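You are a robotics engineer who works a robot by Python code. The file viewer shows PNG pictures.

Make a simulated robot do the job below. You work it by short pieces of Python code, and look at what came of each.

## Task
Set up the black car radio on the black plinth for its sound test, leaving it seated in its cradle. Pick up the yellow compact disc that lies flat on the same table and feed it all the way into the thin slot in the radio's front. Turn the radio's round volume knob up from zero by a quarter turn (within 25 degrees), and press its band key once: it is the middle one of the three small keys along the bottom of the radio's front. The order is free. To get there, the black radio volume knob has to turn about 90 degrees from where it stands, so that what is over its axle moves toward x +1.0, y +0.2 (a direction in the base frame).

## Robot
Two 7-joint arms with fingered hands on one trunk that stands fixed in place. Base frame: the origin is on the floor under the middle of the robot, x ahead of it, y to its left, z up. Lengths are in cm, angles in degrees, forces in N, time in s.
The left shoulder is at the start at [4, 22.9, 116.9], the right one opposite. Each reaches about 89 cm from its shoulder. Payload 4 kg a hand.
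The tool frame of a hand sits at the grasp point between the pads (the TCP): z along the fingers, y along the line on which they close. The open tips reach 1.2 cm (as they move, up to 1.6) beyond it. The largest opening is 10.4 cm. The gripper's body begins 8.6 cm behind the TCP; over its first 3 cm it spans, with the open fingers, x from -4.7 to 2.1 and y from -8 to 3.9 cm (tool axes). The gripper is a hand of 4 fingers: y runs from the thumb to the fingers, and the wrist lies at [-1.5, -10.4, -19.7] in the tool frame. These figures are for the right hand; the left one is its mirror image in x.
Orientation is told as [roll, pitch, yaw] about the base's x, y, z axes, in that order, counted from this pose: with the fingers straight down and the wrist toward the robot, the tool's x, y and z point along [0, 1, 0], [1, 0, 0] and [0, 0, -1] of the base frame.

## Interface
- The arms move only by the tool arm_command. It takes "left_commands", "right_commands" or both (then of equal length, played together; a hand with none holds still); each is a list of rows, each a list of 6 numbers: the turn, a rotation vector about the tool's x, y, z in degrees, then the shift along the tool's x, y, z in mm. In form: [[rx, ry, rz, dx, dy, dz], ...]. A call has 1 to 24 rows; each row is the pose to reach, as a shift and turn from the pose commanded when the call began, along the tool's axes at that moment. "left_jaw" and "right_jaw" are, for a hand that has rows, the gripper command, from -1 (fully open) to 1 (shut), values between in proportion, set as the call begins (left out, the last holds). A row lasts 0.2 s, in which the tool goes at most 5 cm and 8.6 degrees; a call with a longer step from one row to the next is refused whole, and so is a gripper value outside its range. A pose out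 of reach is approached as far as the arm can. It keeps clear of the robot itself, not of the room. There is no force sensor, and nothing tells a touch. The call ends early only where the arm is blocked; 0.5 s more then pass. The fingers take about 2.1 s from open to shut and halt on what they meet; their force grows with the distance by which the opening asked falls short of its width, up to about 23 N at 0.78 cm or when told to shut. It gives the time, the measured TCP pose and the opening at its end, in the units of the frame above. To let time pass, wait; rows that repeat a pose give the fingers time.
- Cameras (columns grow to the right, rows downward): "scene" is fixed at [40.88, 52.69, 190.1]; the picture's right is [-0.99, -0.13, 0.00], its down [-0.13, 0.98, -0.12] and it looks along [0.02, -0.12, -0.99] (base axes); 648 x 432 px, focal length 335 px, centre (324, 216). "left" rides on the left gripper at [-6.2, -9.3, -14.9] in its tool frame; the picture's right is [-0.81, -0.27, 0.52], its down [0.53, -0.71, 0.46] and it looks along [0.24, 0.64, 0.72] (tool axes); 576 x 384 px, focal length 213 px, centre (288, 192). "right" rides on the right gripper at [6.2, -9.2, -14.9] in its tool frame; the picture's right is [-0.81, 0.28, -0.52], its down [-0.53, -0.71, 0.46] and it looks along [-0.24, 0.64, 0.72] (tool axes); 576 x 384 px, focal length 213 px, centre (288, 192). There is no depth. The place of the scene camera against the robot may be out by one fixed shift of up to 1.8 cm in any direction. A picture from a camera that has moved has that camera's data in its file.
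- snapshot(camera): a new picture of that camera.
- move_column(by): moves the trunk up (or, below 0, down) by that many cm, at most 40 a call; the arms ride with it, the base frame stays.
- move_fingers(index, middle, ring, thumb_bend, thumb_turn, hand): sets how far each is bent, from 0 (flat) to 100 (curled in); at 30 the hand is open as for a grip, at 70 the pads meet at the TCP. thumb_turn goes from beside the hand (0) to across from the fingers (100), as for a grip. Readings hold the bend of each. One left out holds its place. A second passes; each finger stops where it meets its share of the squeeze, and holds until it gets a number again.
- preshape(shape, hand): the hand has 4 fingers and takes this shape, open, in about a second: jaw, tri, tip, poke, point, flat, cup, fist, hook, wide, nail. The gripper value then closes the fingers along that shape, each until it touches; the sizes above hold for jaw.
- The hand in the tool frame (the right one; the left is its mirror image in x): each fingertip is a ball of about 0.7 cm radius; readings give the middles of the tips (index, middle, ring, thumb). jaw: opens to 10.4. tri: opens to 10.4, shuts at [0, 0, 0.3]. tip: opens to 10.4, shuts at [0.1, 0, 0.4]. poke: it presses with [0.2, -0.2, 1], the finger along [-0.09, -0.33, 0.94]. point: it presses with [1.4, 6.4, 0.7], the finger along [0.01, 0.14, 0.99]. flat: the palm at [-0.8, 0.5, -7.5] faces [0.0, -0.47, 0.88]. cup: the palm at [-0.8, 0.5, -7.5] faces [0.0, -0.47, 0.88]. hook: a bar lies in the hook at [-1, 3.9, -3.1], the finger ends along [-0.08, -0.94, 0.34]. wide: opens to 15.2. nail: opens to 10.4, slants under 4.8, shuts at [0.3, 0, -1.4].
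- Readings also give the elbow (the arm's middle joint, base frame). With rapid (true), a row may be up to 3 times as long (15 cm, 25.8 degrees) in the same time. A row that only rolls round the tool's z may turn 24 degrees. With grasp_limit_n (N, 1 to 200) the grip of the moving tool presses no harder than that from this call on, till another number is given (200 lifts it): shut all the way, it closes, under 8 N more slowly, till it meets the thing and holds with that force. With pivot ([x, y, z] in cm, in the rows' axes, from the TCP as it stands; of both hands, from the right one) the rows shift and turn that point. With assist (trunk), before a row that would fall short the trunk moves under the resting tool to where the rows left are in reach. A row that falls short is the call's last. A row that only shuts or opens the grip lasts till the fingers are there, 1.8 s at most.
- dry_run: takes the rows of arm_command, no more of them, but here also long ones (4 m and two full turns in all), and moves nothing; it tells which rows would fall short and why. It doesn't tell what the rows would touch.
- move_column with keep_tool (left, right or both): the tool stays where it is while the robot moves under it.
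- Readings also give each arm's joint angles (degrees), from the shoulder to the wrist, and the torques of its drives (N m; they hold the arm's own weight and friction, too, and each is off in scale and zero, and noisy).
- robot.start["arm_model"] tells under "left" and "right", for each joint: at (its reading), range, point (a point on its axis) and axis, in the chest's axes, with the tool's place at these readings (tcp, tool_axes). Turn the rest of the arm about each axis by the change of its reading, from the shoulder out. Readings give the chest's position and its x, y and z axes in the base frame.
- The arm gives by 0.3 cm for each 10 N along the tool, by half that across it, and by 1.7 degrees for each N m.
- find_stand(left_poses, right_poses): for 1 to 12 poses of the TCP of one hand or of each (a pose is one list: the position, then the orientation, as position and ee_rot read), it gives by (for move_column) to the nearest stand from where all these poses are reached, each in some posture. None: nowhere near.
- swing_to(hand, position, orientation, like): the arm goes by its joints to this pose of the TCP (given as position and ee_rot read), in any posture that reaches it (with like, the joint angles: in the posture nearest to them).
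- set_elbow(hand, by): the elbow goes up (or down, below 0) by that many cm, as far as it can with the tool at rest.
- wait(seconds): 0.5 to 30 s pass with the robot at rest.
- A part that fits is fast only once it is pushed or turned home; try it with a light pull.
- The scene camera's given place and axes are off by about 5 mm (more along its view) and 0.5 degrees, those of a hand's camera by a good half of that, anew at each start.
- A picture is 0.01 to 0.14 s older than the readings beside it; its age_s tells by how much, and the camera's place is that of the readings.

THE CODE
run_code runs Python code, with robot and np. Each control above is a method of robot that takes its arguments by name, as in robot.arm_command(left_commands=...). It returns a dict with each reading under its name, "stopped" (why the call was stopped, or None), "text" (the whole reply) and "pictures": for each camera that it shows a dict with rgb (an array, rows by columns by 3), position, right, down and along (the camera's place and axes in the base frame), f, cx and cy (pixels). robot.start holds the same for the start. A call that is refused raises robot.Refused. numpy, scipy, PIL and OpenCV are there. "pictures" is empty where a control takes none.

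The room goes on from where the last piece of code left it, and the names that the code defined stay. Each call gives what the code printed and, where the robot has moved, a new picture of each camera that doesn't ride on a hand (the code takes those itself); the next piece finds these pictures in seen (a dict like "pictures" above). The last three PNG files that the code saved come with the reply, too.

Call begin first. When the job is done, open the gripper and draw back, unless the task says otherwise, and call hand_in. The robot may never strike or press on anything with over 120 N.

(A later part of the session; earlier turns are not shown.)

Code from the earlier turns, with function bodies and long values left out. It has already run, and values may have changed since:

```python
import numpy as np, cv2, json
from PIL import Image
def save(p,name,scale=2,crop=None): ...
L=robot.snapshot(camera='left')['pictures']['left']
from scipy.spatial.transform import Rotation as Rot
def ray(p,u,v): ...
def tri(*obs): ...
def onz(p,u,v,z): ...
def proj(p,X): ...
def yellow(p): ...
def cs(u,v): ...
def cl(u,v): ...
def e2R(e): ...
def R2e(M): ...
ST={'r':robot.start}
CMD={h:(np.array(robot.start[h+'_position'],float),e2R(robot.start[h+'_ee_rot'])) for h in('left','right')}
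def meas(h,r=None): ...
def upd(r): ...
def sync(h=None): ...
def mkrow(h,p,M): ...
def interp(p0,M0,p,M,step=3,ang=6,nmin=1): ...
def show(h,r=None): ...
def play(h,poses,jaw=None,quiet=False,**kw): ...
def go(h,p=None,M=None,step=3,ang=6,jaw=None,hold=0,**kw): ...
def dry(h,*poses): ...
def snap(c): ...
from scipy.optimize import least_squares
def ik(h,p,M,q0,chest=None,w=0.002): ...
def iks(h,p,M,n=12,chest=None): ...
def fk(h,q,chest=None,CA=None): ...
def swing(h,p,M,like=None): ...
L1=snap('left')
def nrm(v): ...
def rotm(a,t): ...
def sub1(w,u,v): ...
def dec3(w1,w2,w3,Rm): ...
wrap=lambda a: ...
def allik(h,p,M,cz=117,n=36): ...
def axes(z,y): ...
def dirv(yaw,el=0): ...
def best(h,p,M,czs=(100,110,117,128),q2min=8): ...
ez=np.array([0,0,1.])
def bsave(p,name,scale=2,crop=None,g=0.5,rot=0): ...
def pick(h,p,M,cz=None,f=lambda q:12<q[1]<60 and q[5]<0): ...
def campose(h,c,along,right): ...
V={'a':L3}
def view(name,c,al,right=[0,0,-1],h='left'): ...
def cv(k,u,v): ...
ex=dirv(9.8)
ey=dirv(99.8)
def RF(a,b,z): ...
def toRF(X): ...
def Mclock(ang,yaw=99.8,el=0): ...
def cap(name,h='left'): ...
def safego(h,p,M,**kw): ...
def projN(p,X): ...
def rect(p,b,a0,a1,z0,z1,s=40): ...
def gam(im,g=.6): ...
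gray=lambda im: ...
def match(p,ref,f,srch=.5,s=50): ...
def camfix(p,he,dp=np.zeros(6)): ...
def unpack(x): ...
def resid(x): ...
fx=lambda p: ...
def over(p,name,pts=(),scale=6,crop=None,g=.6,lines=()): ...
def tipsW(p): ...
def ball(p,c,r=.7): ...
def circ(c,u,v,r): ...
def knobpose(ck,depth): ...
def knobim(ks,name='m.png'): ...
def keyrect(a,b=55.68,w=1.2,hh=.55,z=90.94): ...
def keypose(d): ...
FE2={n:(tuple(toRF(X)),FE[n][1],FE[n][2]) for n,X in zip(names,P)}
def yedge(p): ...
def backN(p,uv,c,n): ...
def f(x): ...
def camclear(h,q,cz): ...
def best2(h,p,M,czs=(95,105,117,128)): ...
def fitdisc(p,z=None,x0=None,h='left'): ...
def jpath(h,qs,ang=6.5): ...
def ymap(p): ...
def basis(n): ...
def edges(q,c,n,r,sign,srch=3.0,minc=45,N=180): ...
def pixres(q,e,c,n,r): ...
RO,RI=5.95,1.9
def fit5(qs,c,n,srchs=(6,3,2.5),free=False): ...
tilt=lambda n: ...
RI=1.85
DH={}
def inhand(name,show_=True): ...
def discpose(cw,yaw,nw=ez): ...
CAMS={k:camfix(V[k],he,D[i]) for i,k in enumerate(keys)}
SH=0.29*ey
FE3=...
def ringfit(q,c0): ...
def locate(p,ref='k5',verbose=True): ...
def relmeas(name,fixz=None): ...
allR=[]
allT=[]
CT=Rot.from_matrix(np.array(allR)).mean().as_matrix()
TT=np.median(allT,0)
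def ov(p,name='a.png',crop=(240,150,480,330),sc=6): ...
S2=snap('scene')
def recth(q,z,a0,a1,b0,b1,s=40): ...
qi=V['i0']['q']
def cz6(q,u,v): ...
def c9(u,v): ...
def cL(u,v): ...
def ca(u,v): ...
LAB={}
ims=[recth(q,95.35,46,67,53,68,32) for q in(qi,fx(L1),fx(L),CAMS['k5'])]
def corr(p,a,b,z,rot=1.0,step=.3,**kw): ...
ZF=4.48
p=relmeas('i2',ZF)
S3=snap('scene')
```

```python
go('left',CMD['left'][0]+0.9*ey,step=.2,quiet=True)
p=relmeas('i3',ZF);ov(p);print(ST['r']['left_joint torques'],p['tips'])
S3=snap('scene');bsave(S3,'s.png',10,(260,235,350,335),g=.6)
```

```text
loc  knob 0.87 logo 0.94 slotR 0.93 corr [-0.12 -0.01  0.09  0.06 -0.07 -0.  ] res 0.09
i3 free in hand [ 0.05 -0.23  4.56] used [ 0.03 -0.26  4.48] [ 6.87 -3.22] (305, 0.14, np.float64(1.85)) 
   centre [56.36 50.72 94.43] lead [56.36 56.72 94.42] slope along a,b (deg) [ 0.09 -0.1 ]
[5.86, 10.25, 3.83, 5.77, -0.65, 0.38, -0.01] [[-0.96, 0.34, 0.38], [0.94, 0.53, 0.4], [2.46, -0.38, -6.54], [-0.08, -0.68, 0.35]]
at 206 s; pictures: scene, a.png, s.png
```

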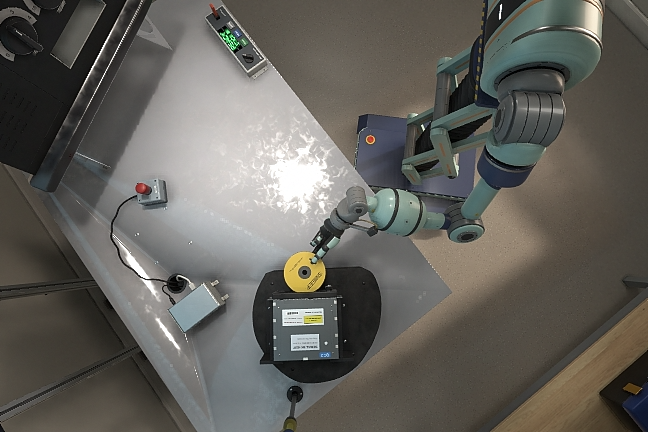

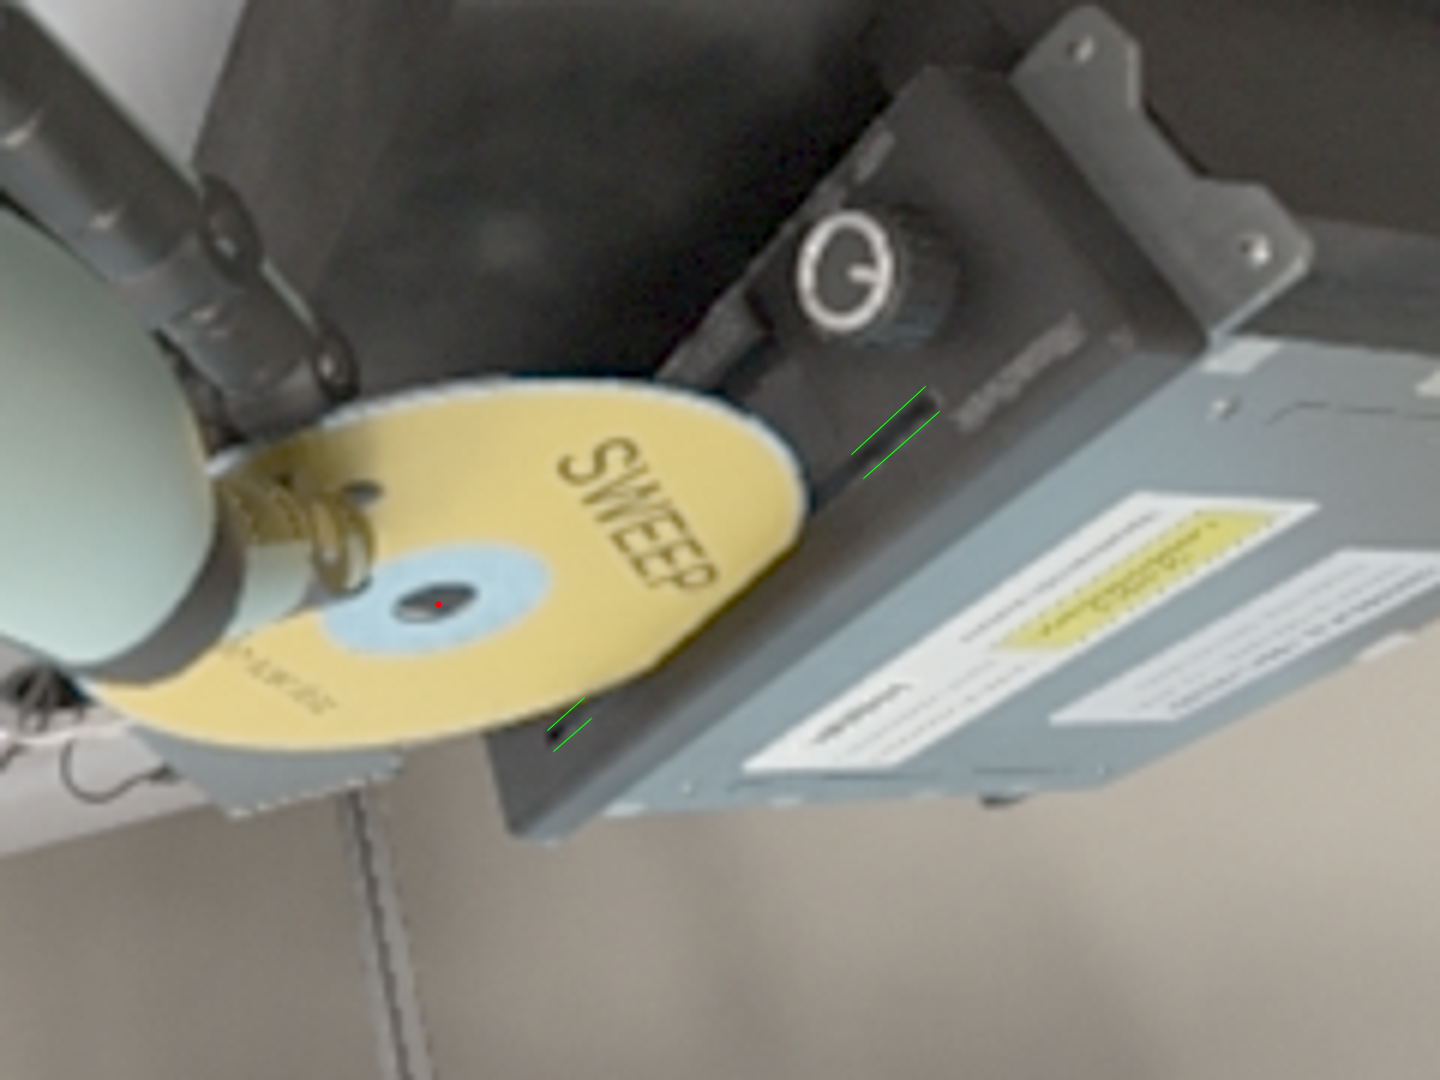

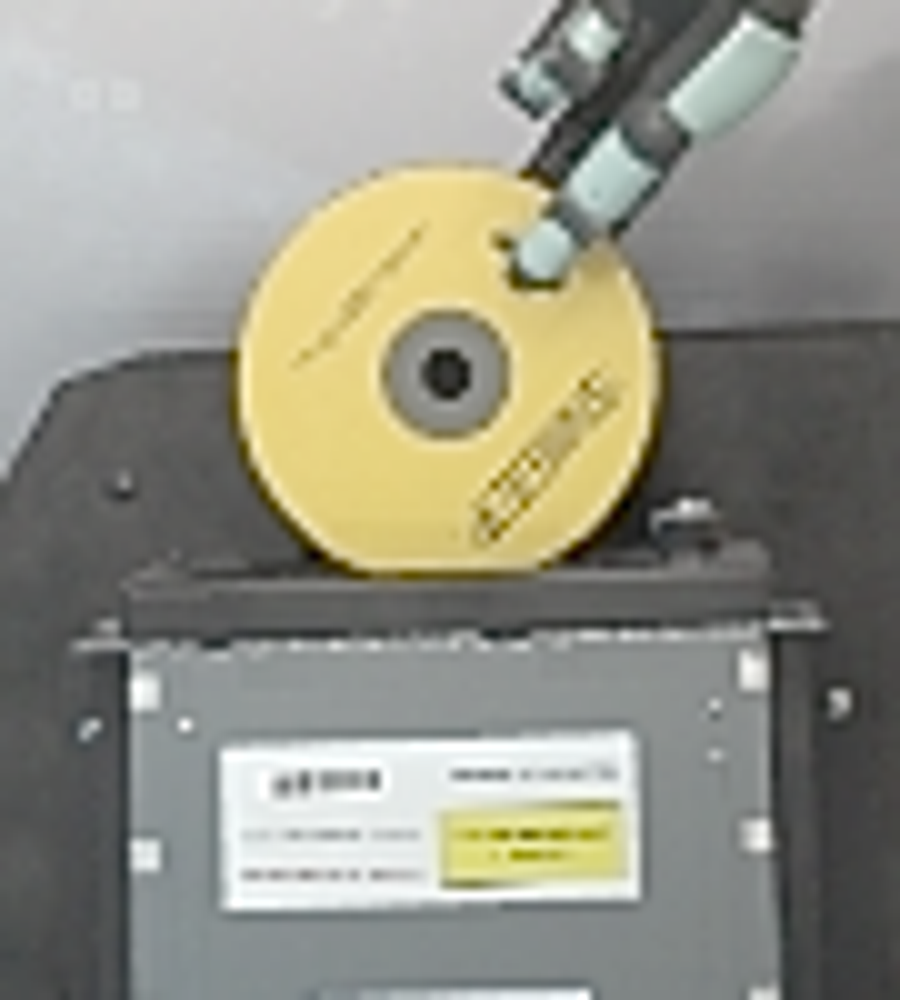

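```python
DH['c']=np.array([0.05,-0.26,4.48]);DH['n']=nrm([np.radians(7.05),-1,np.radians(-3.45)])
REF=V['i2']
def slip(p):
    out=[]
    for (u0,v0,u1,v1) in[(274,254,298,272),(292,238,320,262)]:
        T=gray(REF['rgb'])[v0:v1,u0:u1];I=gray(p['rgb'])[v0-6:v1+6,u0-6:u1+6]
        c=cv2.matchTemplate(cv2.resize(I,None,fx=5,fy=5,interpolation=cv2.INTER_CUBIC),cv2.resize(T,None,fx=5,fy=5,interpolation=cv2.INTER_CUBIC),cv2.TM_CCOEFF_NORMED)
        _,mx,_,(x,y)=cv2.minMaxLoc(c);out.append((x/5-6,y/5-6,mx))
    return np.array(out)
def rel2(name):
    p=cap(name);q=locate(p,verbose=False);Mt=np.c_[q['right'],q['down'],q['along']]@CT.T;Pt=q['position']-Mt@TT
    c,n=Pt+Mt@DH['c'],Mt@DH['n'];p['q']=q;p['disc']=(c,n);p['slip']=slip(p)
    print(name,'centre',toRF(c),'slope',-np.degrees(toRF(n)[:2]),'slip',p['slip'].ravel(),'tq',ST['r']['left_joint torques'][:4])
    return p
p=rel2('j0')
for b in(51.7,52.7,53.7):
    corr(p,56.46,b,94.34,rot=0,step=.25);p=rel2('j%d'%b)
    if np.abs(p['slip'][0,:2]).max()>1.5 or toRF(p['disc'][0])[1]<b-.35:print('stop');break
ov(p);S3=snap('scene');bsave(S3,'s.png',10,(260,235,350,335),g=.6)
```

```text
j0 centre [56.4  50.71 94.42] slope [0.13 0.13] slip [0.   0.   0.99 0.   0.   1.  ] tq [5.6, 10.02, 3.83, 5.69]
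   move [ 0.06  0.99 -0.08] rot 0.0
j51 centre [56.51 51.72 94.3 ] slope [0.09 0.05] slip [0.   0.   1.   0.   0.   0.99] tq [5.74, 10.68, 3.87, 5.85]
   move [-0.05  0.98  0.04] rot 0.0
j52 centre [56.42 52.58 94.25] slope [0.02 0.07] slip [-1.6   1.4   0.94 -1.    0.6   0.93] tq [5.15, 11.28, 4.71, 5.23]
stop
at 209 s; pictures: scene, a.png, s.png
```

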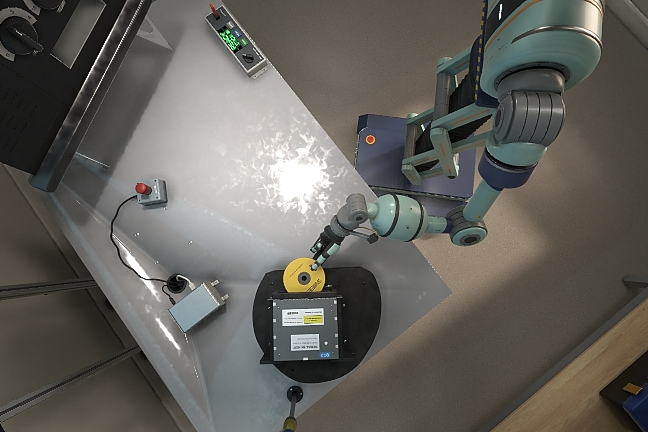

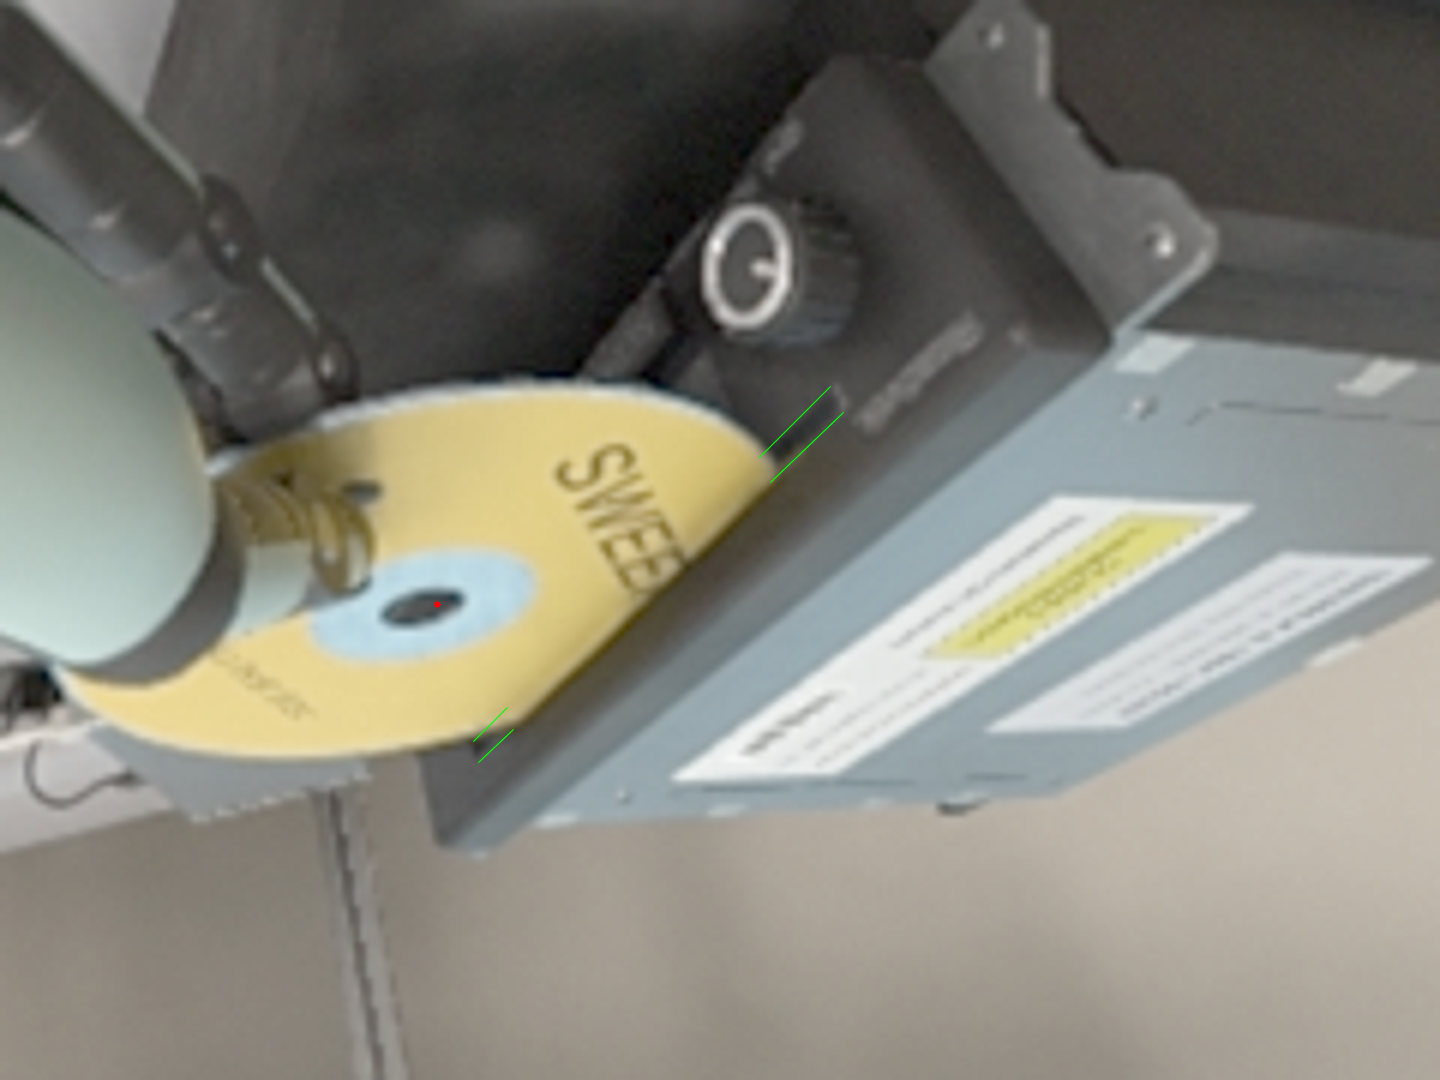

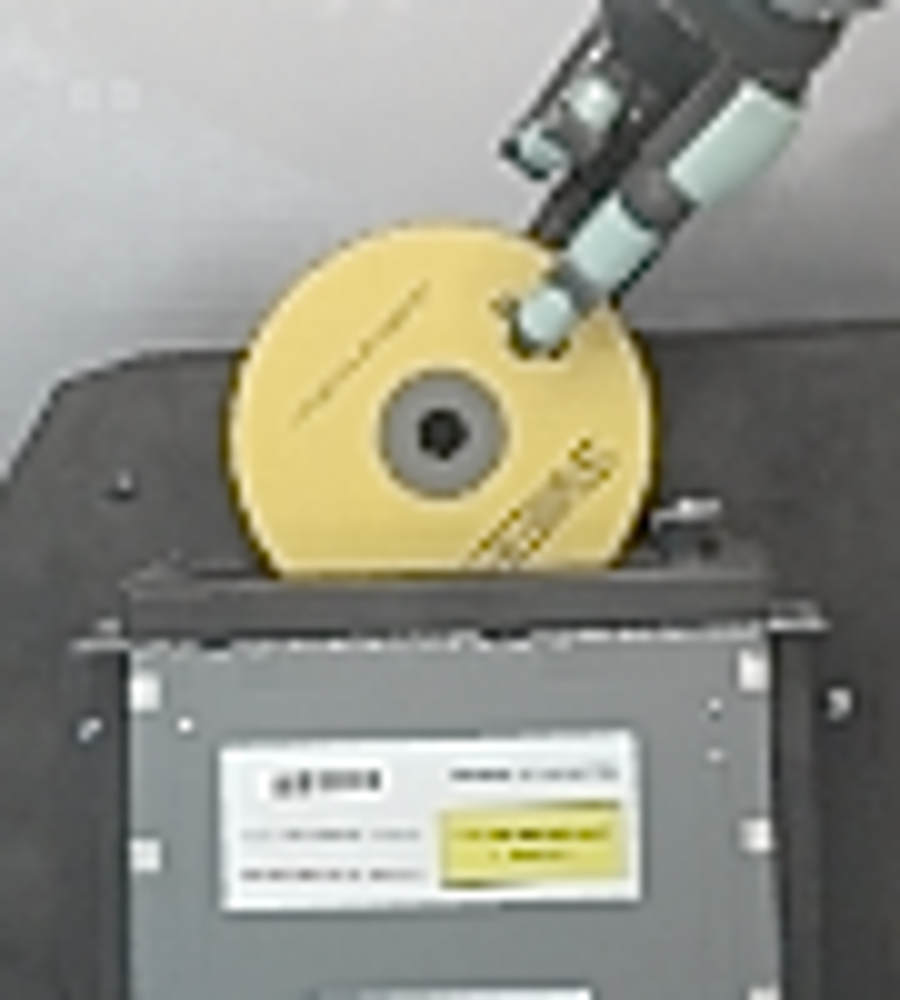

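```python
def scenedisc(S,c0,off=None):
    c=np.array(c0,float)+(0 if off is None else off);zs=96.4
    c[2]=zs
    for sr in(4,2.5):
        eo=edges(S,c,ez,RO,1,sr,30);ei=edges(S,c,ez,RI,-1,2.5,30)
        lim=56.13+(0 if off is None else off@ey)-0.5
        eo=eo[backN(S,eo,c,ez)@ey<lim] if len(eo) else eo;ei=ei[backN(S,ei,c,ez)@ey<lim] if len(ei) else ei
        f=lambda x:np.r_[pixres(S,eo,np.r_[x[:2],zs],ez,x[2]),pixres(S,ei,np.r_[x[:2],zs],ez,x[3]),(x[2:]-RS)/.02]
        x=np.r_[c[:2],RS]
        for sc in(1,.3):s=least_squares(f,x,loss='cauchy',f_scale=sc);x=s.x
        c=np.r_[x[:2],zs]
    return c-(0 if off is None else off),x[2:],len(s.fun)
RS=np.array([5.95,1.85])
c0=onz(S2,260+44.1-.5,235+30.7-.5,96.4);c,r_,n_=scenedisc(S2,c0);print(toRF(c),r_,n_)
SOFF=c-RF(56.45,48.78,96.4);RS=r_
c,r_,n_=scenedisc(S3,RF(56.6,52.4,0),SOFF);print('now',toRF(c),r_,n_)
_edges=edges
def edges(q,c,n,r,sign,srch=3.0,minc=45,N=180):
    e=_edges(q,c,n,r,sign,srch,minc,N)
    if q['f']<300 and len(e): e=e[backN(q,e,c,n)@ey<55.6]
    return e
def rel3(name,c0):
    p=cap(name);q=locate(p,verbose=False);Mt=np.c_[q['right'],q['down'],q['along']]@CT.T;Pt=q['position']-Mt@TT
    S=snap('scene');cs_,_,_=scenedisc(S,c0,SOFF);p['S']=S
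    c,n,i=fit5([q],np.r_[cs_[:2],94.34],Mt@DH['n'],(4,2.5,2.5))
    o=q['position'];d=c-o;t=((cs_-o)[:2]@d[:2])/(d[:2]@d[:2]);c2=o+t*d
    DH['c']=Mt.T@(c2-Pt);DH['n']=Mt.T@n;p['q']=q;p['disc']=(c2,n)
    print(name,'scene',toRF(cs_)[:2],'hand',toRF(c),'joint',toRF(c2),'slope',-np.degrees(toRF(n)[:2]),'in hand',DH['c'],np.degrees(DH['n'][[0,2]]),i[:2],'tq',ST['r']['left_joint torques'][:4])
    return p
p=rel3('m0',RF(56.6,52.4,0))
for yaw in(75,85,95):
    for b in(52.7,57.7):
        print(yaw,b)
        o=sorted([x for x in allik('left',*discpose(RF(56.45,b,94.3),yaw),128,72) if 11<x[1][1]<45 and x[1][5]<0 and x[1][2]>-40],key=lambda x:-x[0])
        for x in o[:1]:print('   ',round(x[0]),np.round(x[1]),camclear('left',x[1],128))
dry('left',discpose(RF(56.45,52.6,94.3),75),discpose(RF(56.45,52.6,94.3),88),discpose(RF(56.45,57.9,94.3),88))
```

```text
[55.   47.08 96.4 ] [5.79 1.79] 354
now [56.55 52.27 96.4 ] [5.79 1.78] 299
m0 scene [56.55 52.27] hand [56.35 52.26 94.38] joint [56.51 52.34 94.3 ] slope [0.03 0.03] in hand [ 0.27 -0.28  4.36] [ 6.94 -3.4 ] (238, 0.1) tq [5.33, 10.91, 4.82, 5.03]
75 52.7
    30 [   6.   14.   16.  107.  -27.  -85. -120.] [5.3 7.6]
75 57.7
    36 [   7.   15.   23.  103.  -24.  -79. -126.] [4.2 8.2]
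85 52.7
    27 [  13.   11.   16.   99.  -36.  -88. -115.] [6.1 6.9]
85 57.7
    32 [  14.   12.   23.   97.  -34.  -83. -120.] [5.2 7.6]
95 52.7
    20 [  19.   14.   10.   91.  -38.  -95. -104.] [7.5 5.4]
95 57.7
    28 [  21.   13.   21.   88.  -41.  -87. -111.] [6.4 6.7]
every row is in reach
left fingertips at the last pose, as now bent (base frame): [[44.5, 62.7, 93.8], [46.4, 62.5, 93.8], [47.6, 55.8, 95.3], [45.2, 62.6, 94.9]]
at 210 s; pictures: scene
```

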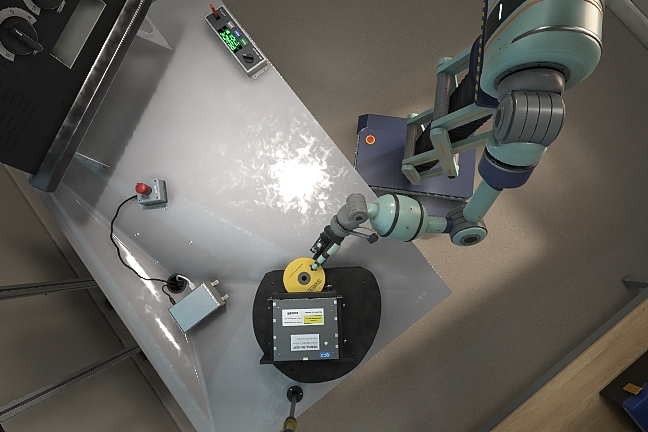

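```python
corr(p,56.46,51.6,94.34,rot=0,step=.25)
P_,M_=CMD['left'];cw=P_+M_@DH['c']
ps=[]
for a in np.linspace(0,30,16)[1:]:
    M2=rotm(ez,np.radians(a))@M_;ps.append((cw-M2@DH['c'],M2))
play('left',ps+[ps[-1]]);print(camclear('left',ST['r']['left_joint angles'],128))
p=rel3('m1',RF(56.5,51.6,0));ov(p,crop=(230,160,470,340));bsave(p['S'],'s.png',10,(260,235,350,335),g=.6)
```

```text
move [-0.05 -0.74  0.04] rot 0.0
left t 214.9 pos [46.52, 56.52, 94.24] rot [64.8, 82.2, -25.2] w 0.0 q [14.2, 21.2, 4.0, 96.1, -29.2, -97.8, -101.2] elbow [14.67, 35.52, 98.0] chest [1.82, 0.1, 127.99] stopped None
  err [ 0.04 -0.01  0.03] 0.27
[7.8 4.9]
m1 scene [56.32 51.66] hand [56.25 51.82 94.39] joint [56.2  51.73 94.44] slope [ 0.78 -0.3 ] in hand [ 0.01 -0.32  4.29] [ 6.23 -3.04] (248, 0.13) tq [10.61, 8.03, 2.18, 5.9]
at 215 s; pictures: scene, a.png, s.png
```

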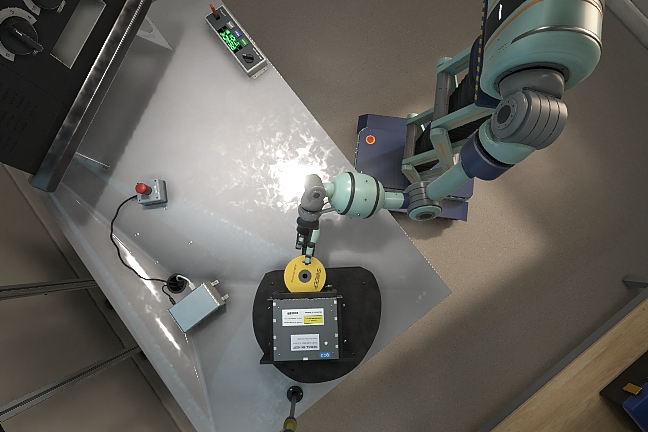

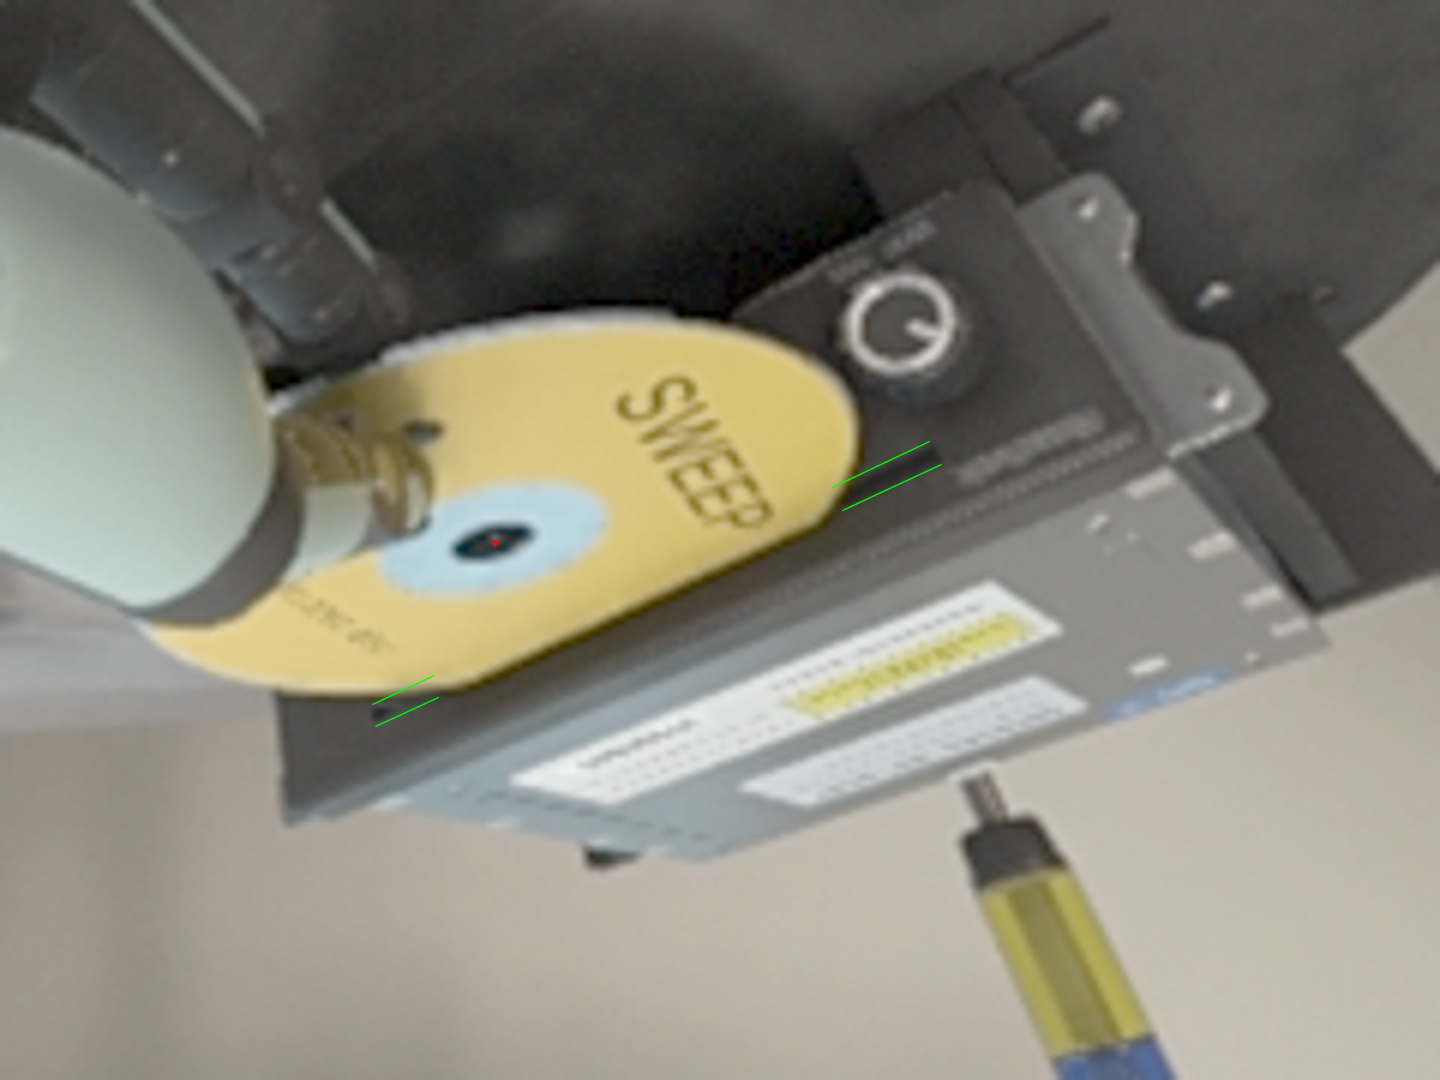

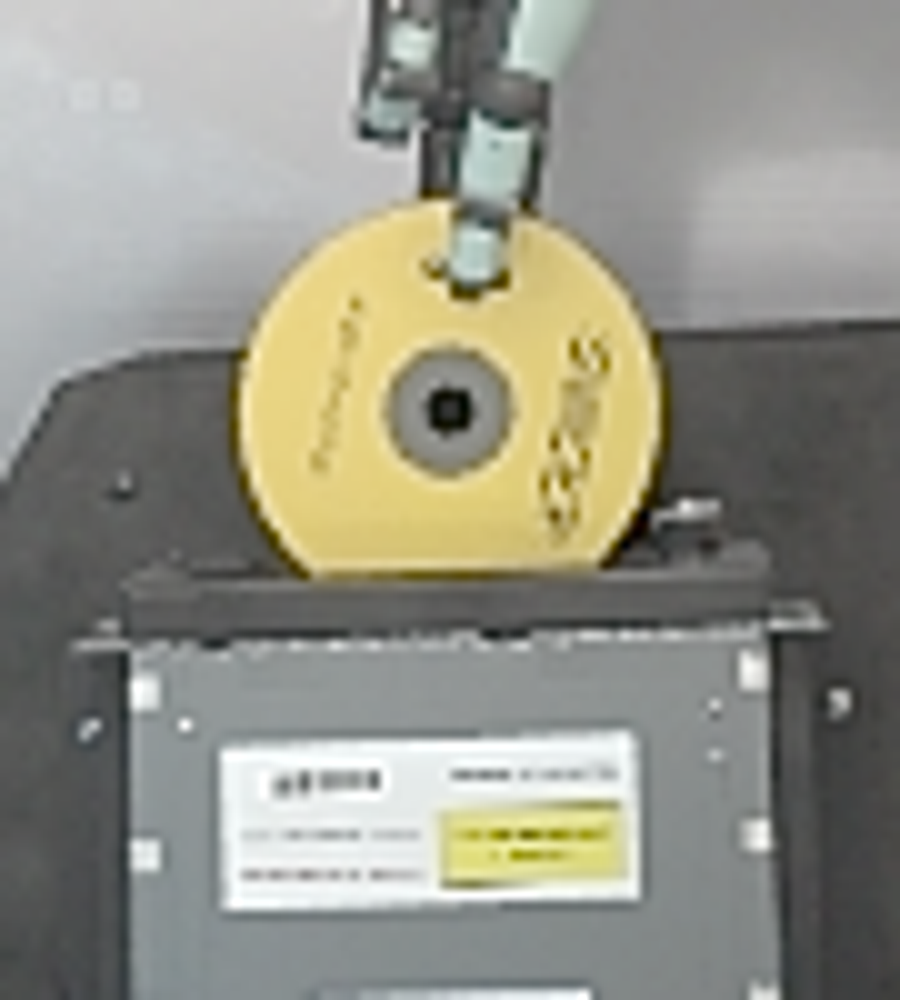

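```python
def useA(p):
    c,n=p['disc'];cs_,_,_=scenedisc(p['S'],c,SOFF);c=toRF(c);s_=toRF(cs_)
    p['disc']=(RF((c[0]+2*s_[0])/3,(c[1]+2*s_[1])/3,c[2]),n);return toRF(p['disc'][0])
useA(p)
for b in(52.1,52.7,53.3):
    corr(p,56.46,b,94.36,rot=.6,step=.2);p=rel3('m%d'%(b*10),RF(56.46,b,0));c_=useA(p)
    if c_[1]<b-.35:print('lagging');break
ov(p,crop=(230,160,470,340));bsave(p['S'],'s.png',10,(260,235,350,335),g=.6)
```

```text
move [ 0.18  0.41 -0.08] rot 0.5
m521 scene [56.48 51.98] hand [56.42 52.14 94.29] joint [56.37 52.05 94.33] slope [0.46 0.12] in hand [ 0.01 -0.35  4.31] [ 6.06 -3.43] (251, 0.15) tq [10.97, 8.29, 2.35, 5.89]
   move [0.02 0.7  0.03] rot 0.28
m527 scene [56.63 52.59] hand [56.58 52.72 94.2 ] joint [56.54 52.65 94.24] slope [-0.52  0.53] in hand [ 0.06 -0.38  4.26] [ 7.   -3.62] (242, 0.17) tq [10.74, 9.41, 2.82, 5.8]
   move [-0.14  0.69  0.12] rot 0.45
m533 scene [56.49 53.3 ] hand [56.39 53.36 94.39] joint [56.39 53.36 94.39] slope [-1.16 -0.91] in hand [ 0.09 -0.32  4.22] [ 7.47 -2.73] (228, 0.18) tq [10.61, 9.91, 2.9, 5.52]
at 220 s; pictures: scene, a.png, s.png
```

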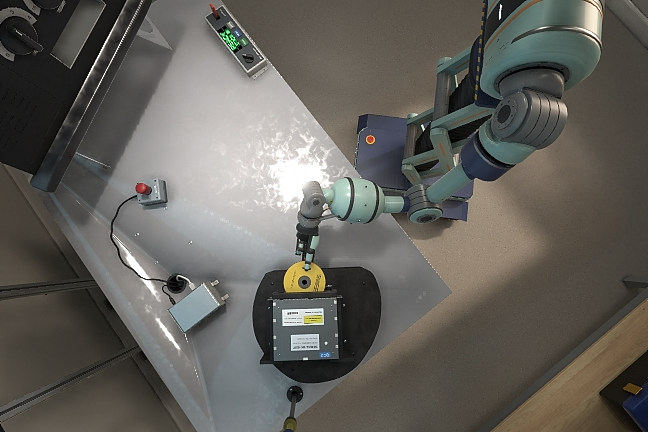

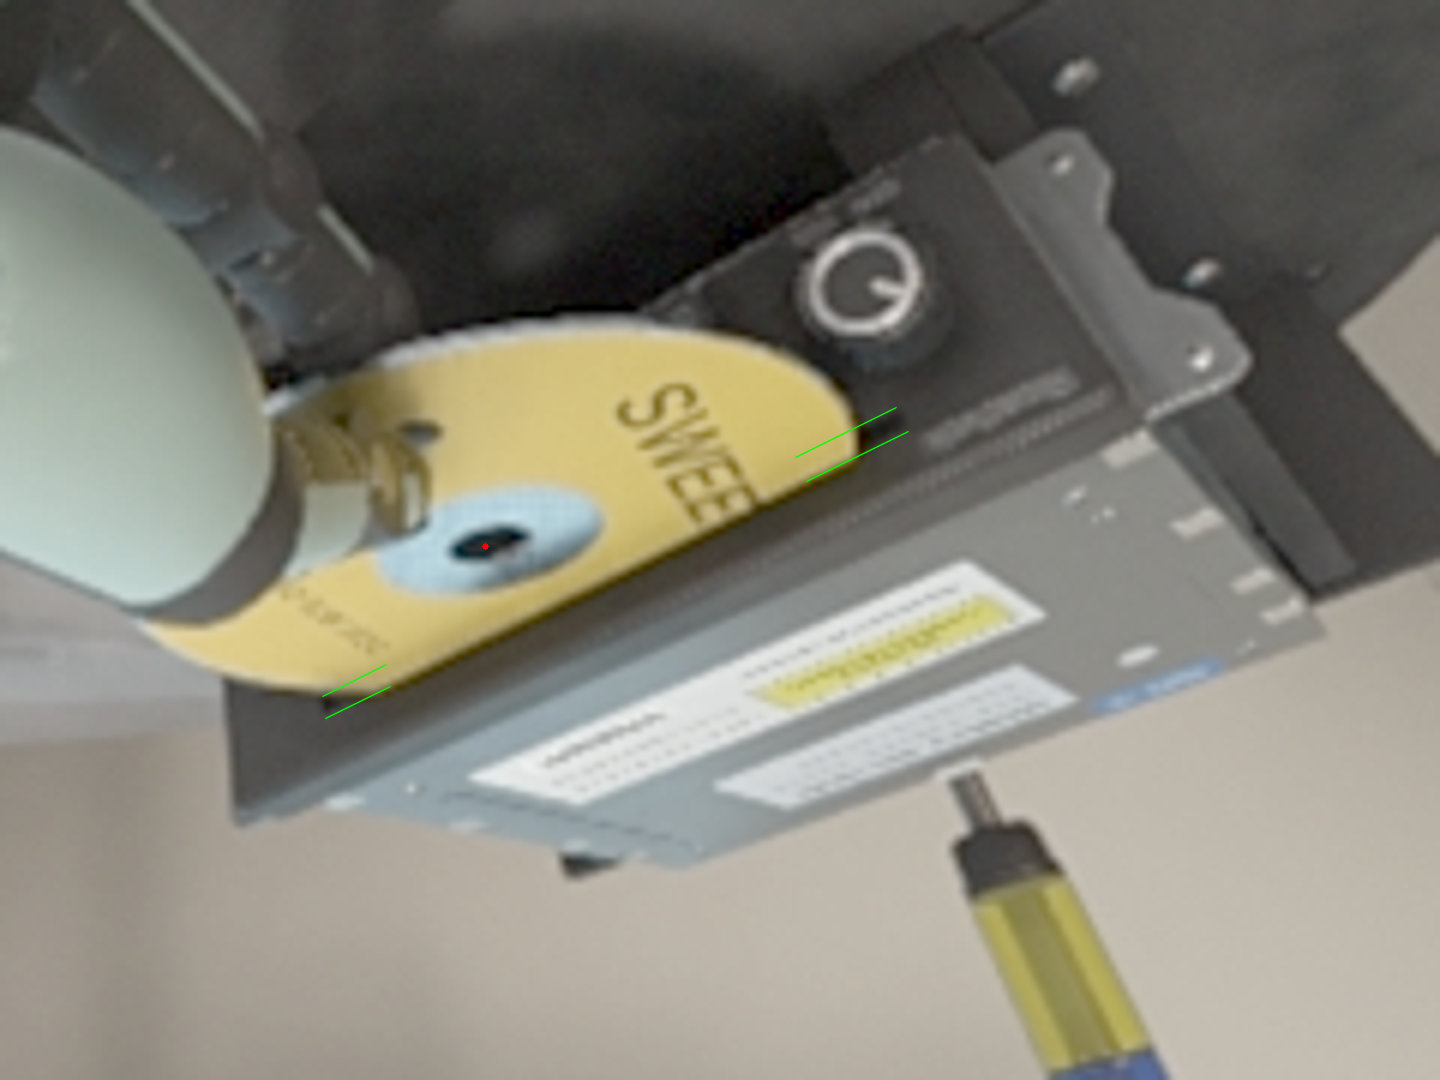

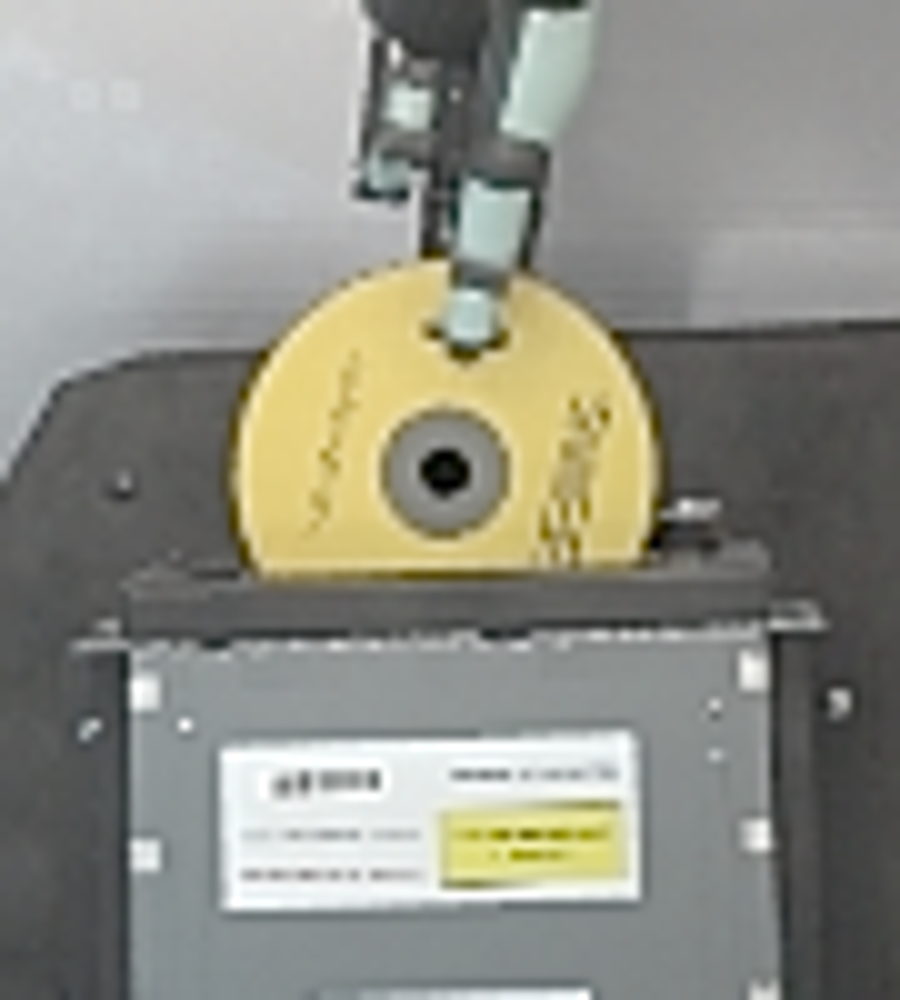

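```python
corr(p,56.46,54.2,94.35,rot=.4,step=.25)
cur=RF(56.46,54.2,0)
for b in(55.2,56.2,57.2,58.1,None):
    p=cap('n');S=snap('scene');cs_,_,n_=scenedisc(S,cur,SOFF);c_=toRF(cs_)
    print('disc',c_[:2],n_,'tcp',toRF(p['tcp'][0]-SH),'tips b',[round(float((t-SH)@ey),2) for t in tipsW(p)],'tq',ST['r']['left_joint torques'][:4])
    if abs(c_[1]-cur@ey)>.4:print('off plan');break
    if b is None:break
    go('left',CMD['left'][0]+ex*0.7*(56.46-c_[0])+ey*(b-c_[1]),step=.25,quiet=True);cur=RF(56.46,b,0)
bsave(p,'a.png',6,(230,140,470,320),g=.55);bsave(S,'s.png',10,(260,235,350,335),g=.6)
```

```text
move [ 0.    0.88 -0.04] rot 0.59
disc [56.43 54.13] 241 tcp [55.36 50.11 94.15] tips b [50.62, 50.36, 43.3, 50.45] tq [10.66, 9.0, 3.05, 5.65]
disc [56.53 55.2 ] 193 tcp [55.48 51.11 94.25] tips b [51.62, 51.35, 44.3, 51.45] tq [10.38, 10.61, 3.01, 5.8]
disc [56.57 56.13] 152 tcp [55.48 52.12 94.15] tips b [52.63, 52.26, 45.31, 52.46] tq [10.61, 10.68, 3.5, 5.75]
disc [56.52 57.17] 98 tcp [55.55 53.36 94.17] tips b [53.86, 53.5, 46.55, 53.7] tq [10.31, 11.19, 3.47, 5.49]
disc [56.42 58.07] 59 tcp [55.25 54.19 94.19] tips b [54.7, 54.33, 47.38, 54.53] tq [10.44, 11.14, 3.27, 5.76]
at 229 s; pictures: scene, a.png, s.png
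```

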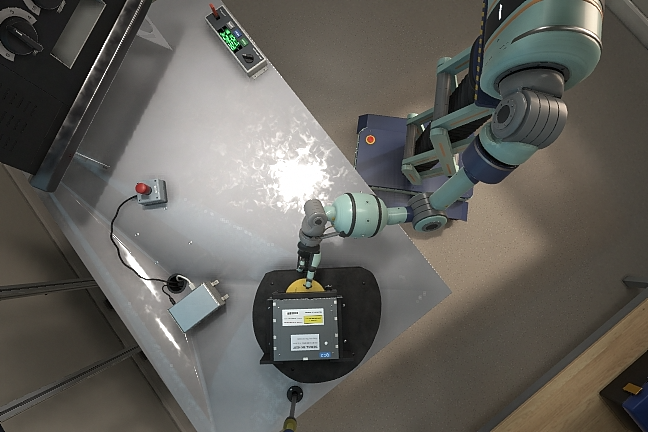

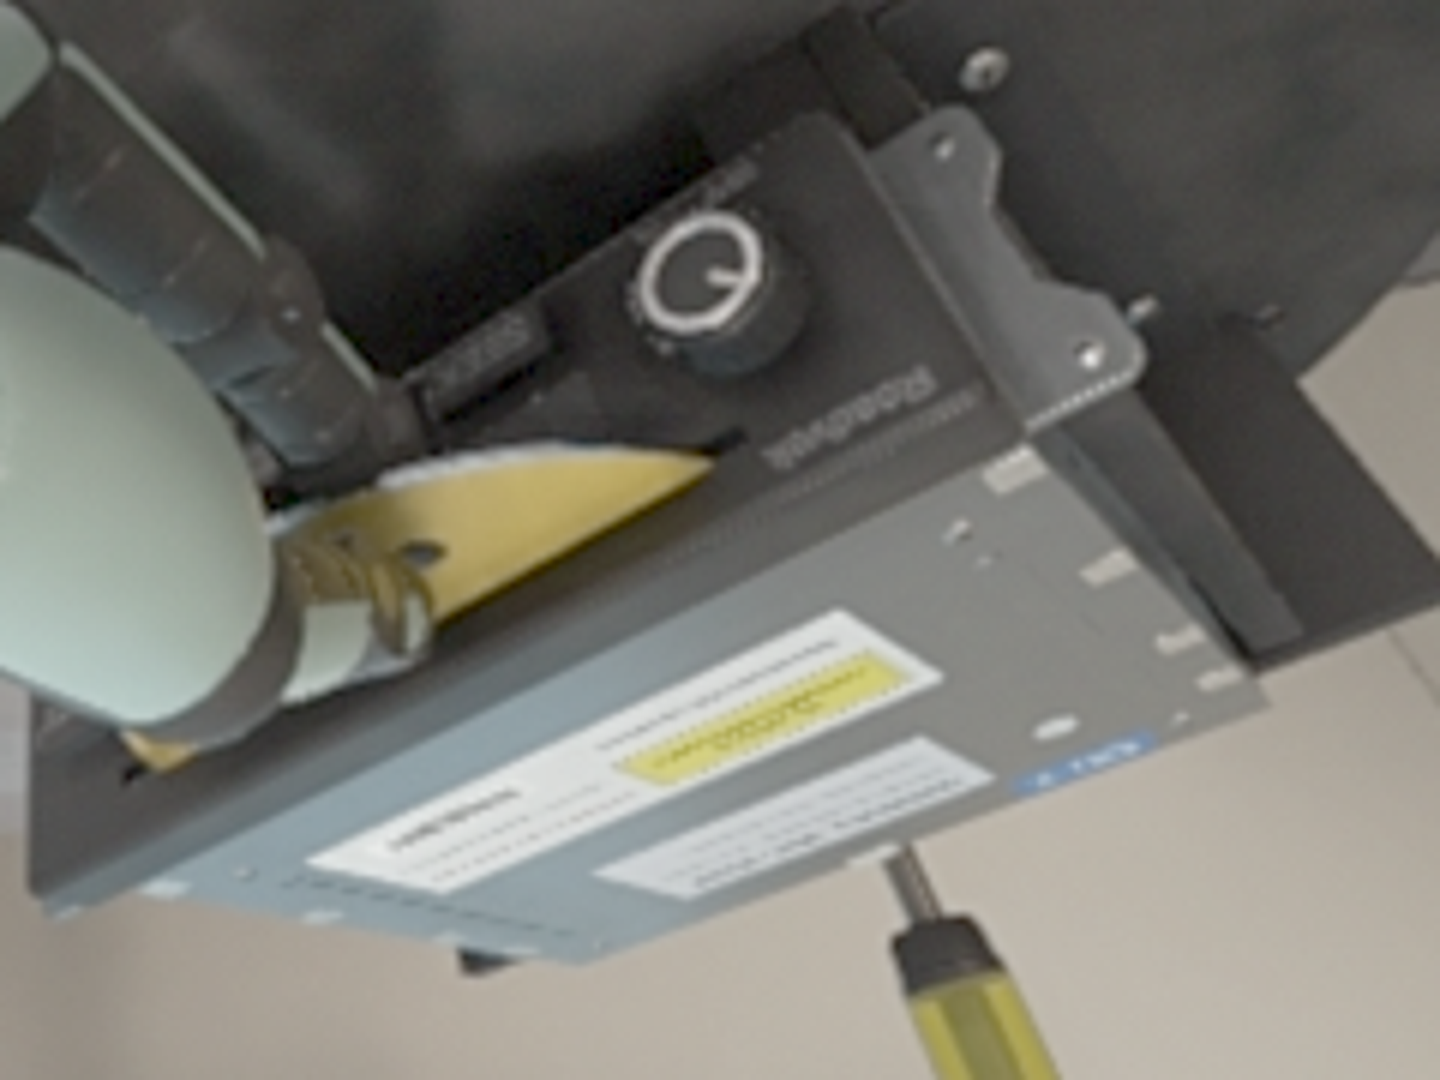

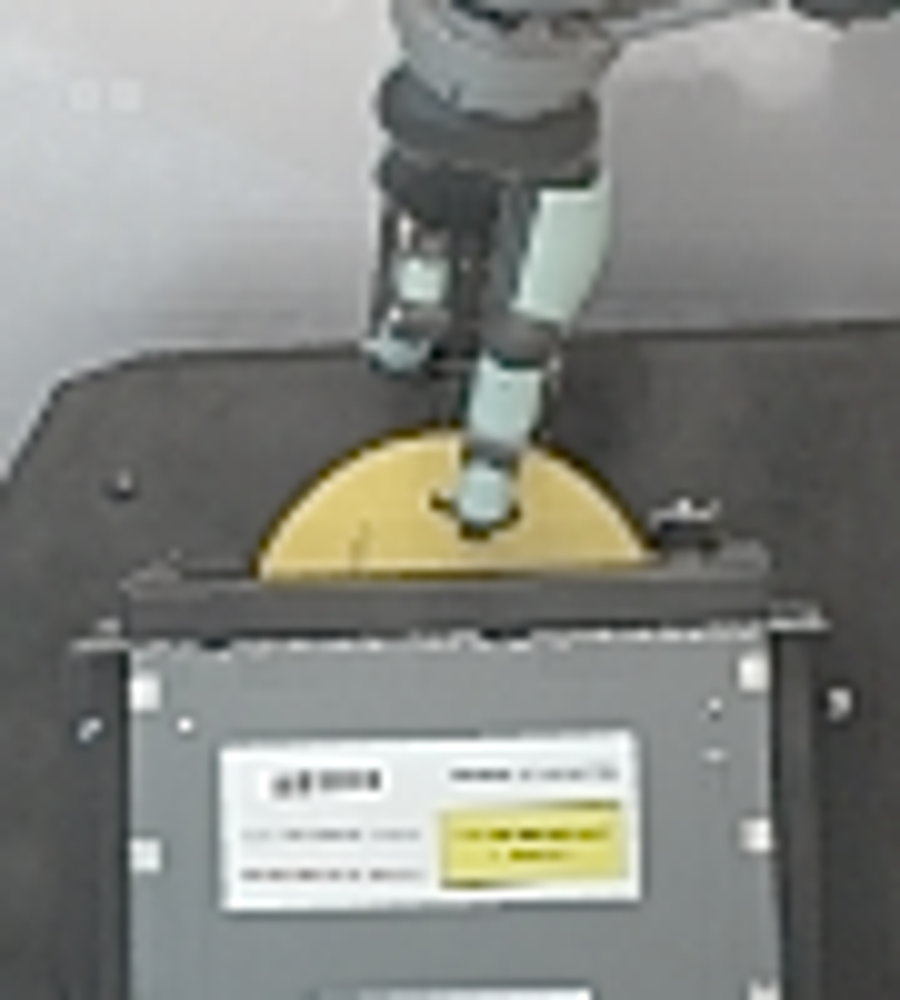

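```python
play('left',[CMD['left']]*6,jaw=0.7)
S=snap('scene');print(toRF(scenedisc(S,cur,SOFF)[0]))
go('left',CMD['left'][0]-6*ey,step=.6,hold=1)
p=cap('o0');S=snap('scene')
try: print(toRF(scenedisc(S,cur,SOFF)[0]))
except Exception as e: print(e)
bsave(p,'a.png',6,(230,140,470,320),g=.55);bsave(S,'s.png',10,(260,235,350,335),g=.6)
```

```text
left t 231.8 pos [45.1, 63.07, 94.11] rot [64.4, 82.4, -25.6] w 1.59 q [12.8, 26.6, 9.2, 92.4, -23.5, -92.0, -103.3] elbow [13.58, 38.93, 98.89] chest [1.8, 0.1, 127.99] stopped None
  err [-0.14 -0.09 -0.11] 0.34
[56.81 57.89 96.4 ]
left t 234.3 pos [46.26, 57.14, 94.08] rot [64.2, 82.5, -25.7] w 1.59 q [13.9, 21.5, 4.8, 95.7, -28.9, -97.0, -101.7] elbow [14.44, 35.49, 97.85] chest [1.81, 0.08, 127.98] stopped None
  err [-0.   -0.11 -0.14] 0.38
[56.81 57.89 96.4 ]
at 235 s; pictures: scene, a.png, s.png
```

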